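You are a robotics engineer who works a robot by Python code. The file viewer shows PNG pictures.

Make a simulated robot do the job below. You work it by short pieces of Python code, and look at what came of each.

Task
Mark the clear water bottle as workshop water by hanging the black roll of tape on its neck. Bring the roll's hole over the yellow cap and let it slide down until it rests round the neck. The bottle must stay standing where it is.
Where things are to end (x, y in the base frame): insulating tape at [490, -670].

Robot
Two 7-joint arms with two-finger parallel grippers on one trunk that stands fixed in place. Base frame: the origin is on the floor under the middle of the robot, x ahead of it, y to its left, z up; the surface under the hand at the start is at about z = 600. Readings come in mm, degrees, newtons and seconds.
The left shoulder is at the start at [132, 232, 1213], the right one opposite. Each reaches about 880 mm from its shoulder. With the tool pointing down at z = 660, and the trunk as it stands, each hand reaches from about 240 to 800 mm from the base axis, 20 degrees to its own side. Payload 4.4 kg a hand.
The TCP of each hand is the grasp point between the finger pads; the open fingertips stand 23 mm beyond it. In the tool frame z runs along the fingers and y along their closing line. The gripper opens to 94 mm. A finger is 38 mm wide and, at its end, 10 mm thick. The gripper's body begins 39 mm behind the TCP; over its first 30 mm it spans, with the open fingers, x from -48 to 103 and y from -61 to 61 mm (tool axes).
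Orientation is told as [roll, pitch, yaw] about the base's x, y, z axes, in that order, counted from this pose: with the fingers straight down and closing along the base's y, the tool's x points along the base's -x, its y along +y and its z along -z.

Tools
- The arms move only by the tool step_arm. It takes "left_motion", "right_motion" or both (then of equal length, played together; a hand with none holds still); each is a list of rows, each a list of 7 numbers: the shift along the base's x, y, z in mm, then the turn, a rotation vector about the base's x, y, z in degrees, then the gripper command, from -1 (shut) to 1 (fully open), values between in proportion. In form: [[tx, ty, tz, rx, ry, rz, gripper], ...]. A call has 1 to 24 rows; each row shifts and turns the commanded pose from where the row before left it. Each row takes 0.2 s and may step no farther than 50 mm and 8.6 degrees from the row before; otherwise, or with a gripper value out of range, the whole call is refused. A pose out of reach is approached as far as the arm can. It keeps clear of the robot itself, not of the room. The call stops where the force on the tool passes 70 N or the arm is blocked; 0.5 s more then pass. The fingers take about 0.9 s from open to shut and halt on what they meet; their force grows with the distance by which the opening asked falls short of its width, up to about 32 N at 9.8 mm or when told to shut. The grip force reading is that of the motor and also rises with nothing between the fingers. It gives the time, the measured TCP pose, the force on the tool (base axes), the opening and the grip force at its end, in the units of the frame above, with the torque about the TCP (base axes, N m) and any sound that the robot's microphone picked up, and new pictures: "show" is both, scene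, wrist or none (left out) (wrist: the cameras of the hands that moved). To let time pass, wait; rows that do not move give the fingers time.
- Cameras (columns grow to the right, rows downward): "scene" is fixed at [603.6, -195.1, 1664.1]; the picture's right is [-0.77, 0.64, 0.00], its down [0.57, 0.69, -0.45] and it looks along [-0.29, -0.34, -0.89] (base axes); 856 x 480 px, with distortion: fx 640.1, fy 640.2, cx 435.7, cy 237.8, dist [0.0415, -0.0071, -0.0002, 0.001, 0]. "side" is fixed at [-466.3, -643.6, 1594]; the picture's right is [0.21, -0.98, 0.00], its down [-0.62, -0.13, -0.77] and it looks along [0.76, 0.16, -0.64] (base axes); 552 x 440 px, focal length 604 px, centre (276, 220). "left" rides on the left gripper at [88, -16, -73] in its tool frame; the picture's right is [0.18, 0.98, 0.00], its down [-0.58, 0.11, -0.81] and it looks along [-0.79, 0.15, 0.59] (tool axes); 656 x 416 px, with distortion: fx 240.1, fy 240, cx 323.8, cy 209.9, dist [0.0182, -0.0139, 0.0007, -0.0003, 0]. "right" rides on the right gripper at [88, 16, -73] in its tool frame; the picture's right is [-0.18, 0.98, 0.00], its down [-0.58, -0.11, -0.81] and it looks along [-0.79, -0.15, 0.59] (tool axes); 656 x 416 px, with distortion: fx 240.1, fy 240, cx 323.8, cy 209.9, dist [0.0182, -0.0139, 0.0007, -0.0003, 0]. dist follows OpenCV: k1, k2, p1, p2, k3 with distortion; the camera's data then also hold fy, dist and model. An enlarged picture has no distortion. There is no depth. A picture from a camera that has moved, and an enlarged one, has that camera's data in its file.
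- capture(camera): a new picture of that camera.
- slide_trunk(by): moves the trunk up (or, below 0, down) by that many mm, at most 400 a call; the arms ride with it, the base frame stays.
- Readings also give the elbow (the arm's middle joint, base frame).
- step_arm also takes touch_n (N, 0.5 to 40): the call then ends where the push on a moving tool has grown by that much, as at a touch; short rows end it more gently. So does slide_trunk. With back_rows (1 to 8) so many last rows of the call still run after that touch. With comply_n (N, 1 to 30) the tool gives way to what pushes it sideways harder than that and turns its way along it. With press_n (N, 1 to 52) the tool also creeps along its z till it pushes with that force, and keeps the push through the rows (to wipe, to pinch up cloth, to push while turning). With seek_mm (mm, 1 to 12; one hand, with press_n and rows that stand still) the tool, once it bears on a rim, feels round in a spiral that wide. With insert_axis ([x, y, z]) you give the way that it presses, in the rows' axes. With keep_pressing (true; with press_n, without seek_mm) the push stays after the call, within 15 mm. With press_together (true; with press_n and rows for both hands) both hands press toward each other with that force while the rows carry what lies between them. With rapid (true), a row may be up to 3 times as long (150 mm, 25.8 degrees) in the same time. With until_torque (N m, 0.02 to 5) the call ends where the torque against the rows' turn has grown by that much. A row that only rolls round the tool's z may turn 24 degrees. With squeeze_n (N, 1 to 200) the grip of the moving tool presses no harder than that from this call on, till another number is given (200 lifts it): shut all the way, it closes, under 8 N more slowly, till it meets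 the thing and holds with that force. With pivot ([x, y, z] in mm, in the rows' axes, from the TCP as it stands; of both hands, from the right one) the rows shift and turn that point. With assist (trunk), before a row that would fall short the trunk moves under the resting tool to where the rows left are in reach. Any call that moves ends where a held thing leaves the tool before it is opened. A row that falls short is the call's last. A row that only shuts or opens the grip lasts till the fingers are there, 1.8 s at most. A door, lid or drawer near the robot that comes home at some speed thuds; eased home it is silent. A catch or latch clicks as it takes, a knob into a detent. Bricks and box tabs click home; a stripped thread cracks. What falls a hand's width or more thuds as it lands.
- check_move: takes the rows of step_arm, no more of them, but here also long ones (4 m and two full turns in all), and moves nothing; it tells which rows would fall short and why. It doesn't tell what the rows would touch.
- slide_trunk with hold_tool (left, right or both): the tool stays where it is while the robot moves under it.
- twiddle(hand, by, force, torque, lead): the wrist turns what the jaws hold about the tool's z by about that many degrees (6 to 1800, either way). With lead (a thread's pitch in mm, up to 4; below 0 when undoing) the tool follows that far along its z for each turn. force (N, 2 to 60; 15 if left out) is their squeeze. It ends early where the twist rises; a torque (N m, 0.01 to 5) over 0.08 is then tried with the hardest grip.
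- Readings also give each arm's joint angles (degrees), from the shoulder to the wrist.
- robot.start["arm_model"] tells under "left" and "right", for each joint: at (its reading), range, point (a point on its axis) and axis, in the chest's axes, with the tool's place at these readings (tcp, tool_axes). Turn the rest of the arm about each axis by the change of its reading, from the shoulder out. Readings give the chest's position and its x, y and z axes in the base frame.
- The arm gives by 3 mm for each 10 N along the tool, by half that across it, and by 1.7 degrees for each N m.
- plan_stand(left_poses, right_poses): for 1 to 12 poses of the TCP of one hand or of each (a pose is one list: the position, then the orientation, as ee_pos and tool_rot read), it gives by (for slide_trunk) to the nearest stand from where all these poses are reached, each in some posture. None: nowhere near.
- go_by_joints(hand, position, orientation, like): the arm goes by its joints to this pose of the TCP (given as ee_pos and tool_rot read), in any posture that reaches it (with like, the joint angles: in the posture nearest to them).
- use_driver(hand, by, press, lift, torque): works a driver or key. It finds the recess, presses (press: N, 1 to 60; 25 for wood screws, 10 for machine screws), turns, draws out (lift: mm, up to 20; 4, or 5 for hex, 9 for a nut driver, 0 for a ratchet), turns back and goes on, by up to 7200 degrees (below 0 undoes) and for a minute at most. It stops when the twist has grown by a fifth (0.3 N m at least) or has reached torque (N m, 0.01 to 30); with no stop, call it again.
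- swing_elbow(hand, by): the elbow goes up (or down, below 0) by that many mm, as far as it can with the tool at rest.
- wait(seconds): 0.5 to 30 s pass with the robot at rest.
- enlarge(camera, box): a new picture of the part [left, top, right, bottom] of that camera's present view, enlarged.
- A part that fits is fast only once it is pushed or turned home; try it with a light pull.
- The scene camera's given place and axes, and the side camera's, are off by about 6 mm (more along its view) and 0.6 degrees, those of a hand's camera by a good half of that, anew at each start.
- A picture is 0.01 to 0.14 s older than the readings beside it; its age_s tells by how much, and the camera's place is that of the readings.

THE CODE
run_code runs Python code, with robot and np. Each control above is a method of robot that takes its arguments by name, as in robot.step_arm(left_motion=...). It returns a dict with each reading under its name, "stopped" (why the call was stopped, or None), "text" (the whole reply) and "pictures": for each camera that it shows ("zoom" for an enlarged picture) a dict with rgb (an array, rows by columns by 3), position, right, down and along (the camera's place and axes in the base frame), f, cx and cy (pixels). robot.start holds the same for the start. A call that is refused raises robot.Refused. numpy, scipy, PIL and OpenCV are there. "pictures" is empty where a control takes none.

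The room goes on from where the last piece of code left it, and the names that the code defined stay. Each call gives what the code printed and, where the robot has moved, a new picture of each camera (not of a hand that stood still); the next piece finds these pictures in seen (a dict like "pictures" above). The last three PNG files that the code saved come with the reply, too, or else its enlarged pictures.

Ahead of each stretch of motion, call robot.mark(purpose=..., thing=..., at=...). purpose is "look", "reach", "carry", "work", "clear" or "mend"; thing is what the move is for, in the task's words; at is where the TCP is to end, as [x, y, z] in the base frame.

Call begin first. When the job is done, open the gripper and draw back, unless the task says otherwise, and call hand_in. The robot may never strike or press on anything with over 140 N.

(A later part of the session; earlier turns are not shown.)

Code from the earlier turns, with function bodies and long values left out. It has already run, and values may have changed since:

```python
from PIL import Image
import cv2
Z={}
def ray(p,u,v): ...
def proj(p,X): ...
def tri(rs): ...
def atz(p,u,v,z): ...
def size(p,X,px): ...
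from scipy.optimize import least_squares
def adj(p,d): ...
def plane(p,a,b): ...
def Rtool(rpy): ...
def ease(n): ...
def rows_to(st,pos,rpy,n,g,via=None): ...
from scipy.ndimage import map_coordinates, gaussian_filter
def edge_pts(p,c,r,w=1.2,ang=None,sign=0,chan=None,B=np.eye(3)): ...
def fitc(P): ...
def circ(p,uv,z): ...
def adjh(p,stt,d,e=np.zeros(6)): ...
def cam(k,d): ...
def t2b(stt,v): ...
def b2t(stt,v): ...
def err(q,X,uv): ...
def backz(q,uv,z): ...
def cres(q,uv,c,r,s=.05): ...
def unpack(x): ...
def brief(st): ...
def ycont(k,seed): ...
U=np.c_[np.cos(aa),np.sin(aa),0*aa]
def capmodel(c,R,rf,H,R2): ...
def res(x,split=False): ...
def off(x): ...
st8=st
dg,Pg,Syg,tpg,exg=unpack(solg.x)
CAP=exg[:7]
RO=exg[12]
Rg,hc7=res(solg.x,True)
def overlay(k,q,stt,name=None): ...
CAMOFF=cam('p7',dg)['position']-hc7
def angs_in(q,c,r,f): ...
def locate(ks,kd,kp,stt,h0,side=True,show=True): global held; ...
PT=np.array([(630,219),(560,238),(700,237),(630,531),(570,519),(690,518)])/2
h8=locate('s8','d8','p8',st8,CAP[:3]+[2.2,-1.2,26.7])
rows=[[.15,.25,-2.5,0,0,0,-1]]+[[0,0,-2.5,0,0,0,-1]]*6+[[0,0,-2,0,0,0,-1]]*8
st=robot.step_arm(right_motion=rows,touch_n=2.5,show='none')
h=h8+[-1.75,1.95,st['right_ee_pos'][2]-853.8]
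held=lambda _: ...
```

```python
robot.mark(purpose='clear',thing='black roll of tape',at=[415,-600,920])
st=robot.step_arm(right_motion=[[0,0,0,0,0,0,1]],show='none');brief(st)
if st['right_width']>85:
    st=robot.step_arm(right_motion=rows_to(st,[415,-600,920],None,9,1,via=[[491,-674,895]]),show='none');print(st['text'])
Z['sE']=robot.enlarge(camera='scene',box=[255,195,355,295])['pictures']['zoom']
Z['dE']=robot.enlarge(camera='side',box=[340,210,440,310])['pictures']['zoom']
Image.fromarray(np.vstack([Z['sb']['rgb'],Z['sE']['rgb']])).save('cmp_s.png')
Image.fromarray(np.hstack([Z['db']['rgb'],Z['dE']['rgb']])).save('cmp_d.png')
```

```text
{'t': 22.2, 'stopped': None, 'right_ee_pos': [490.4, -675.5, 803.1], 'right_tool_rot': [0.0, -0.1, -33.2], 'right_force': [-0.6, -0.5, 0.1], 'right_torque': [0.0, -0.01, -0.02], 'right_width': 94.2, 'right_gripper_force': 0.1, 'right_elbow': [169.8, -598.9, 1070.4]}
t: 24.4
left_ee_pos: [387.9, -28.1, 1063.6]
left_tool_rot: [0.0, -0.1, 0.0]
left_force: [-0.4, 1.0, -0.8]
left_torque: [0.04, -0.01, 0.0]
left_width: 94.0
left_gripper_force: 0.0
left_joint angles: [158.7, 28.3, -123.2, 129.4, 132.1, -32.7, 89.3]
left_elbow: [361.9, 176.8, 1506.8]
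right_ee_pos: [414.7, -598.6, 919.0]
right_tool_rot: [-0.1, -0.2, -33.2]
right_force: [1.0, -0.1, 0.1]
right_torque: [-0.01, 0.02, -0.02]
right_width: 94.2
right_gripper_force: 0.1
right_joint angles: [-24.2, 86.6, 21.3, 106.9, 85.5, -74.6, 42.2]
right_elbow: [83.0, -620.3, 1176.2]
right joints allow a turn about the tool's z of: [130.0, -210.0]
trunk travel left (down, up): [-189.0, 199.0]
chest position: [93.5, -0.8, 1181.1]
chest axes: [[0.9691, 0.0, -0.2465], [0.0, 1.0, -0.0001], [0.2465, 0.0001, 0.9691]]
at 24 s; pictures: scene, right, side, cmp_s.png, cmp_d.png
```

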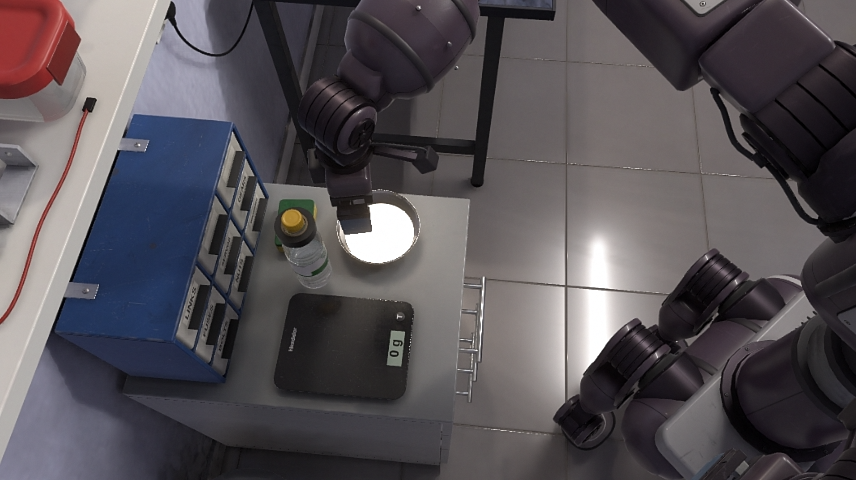

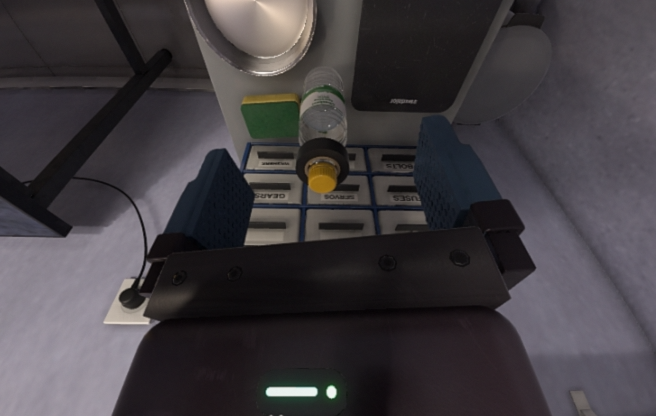

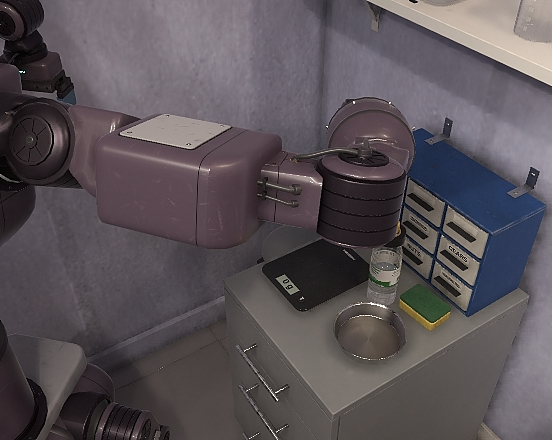

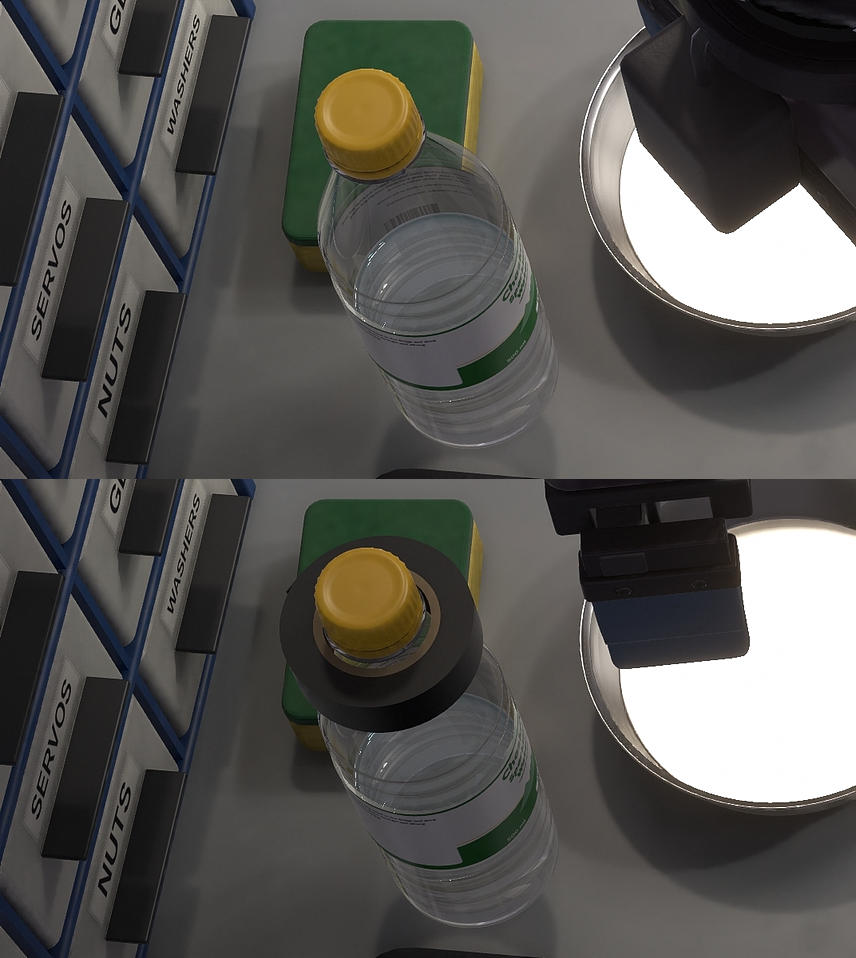

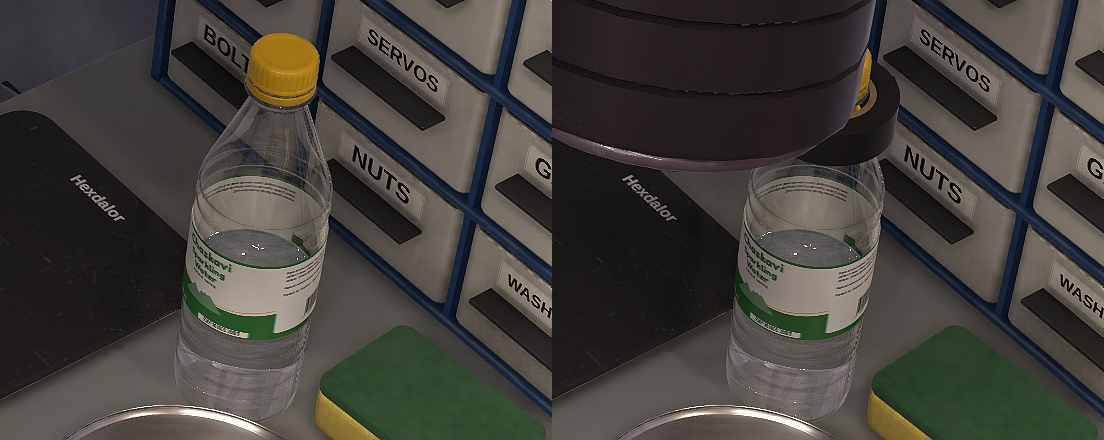

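Request:
hand_in()

```text
Handed in.
```

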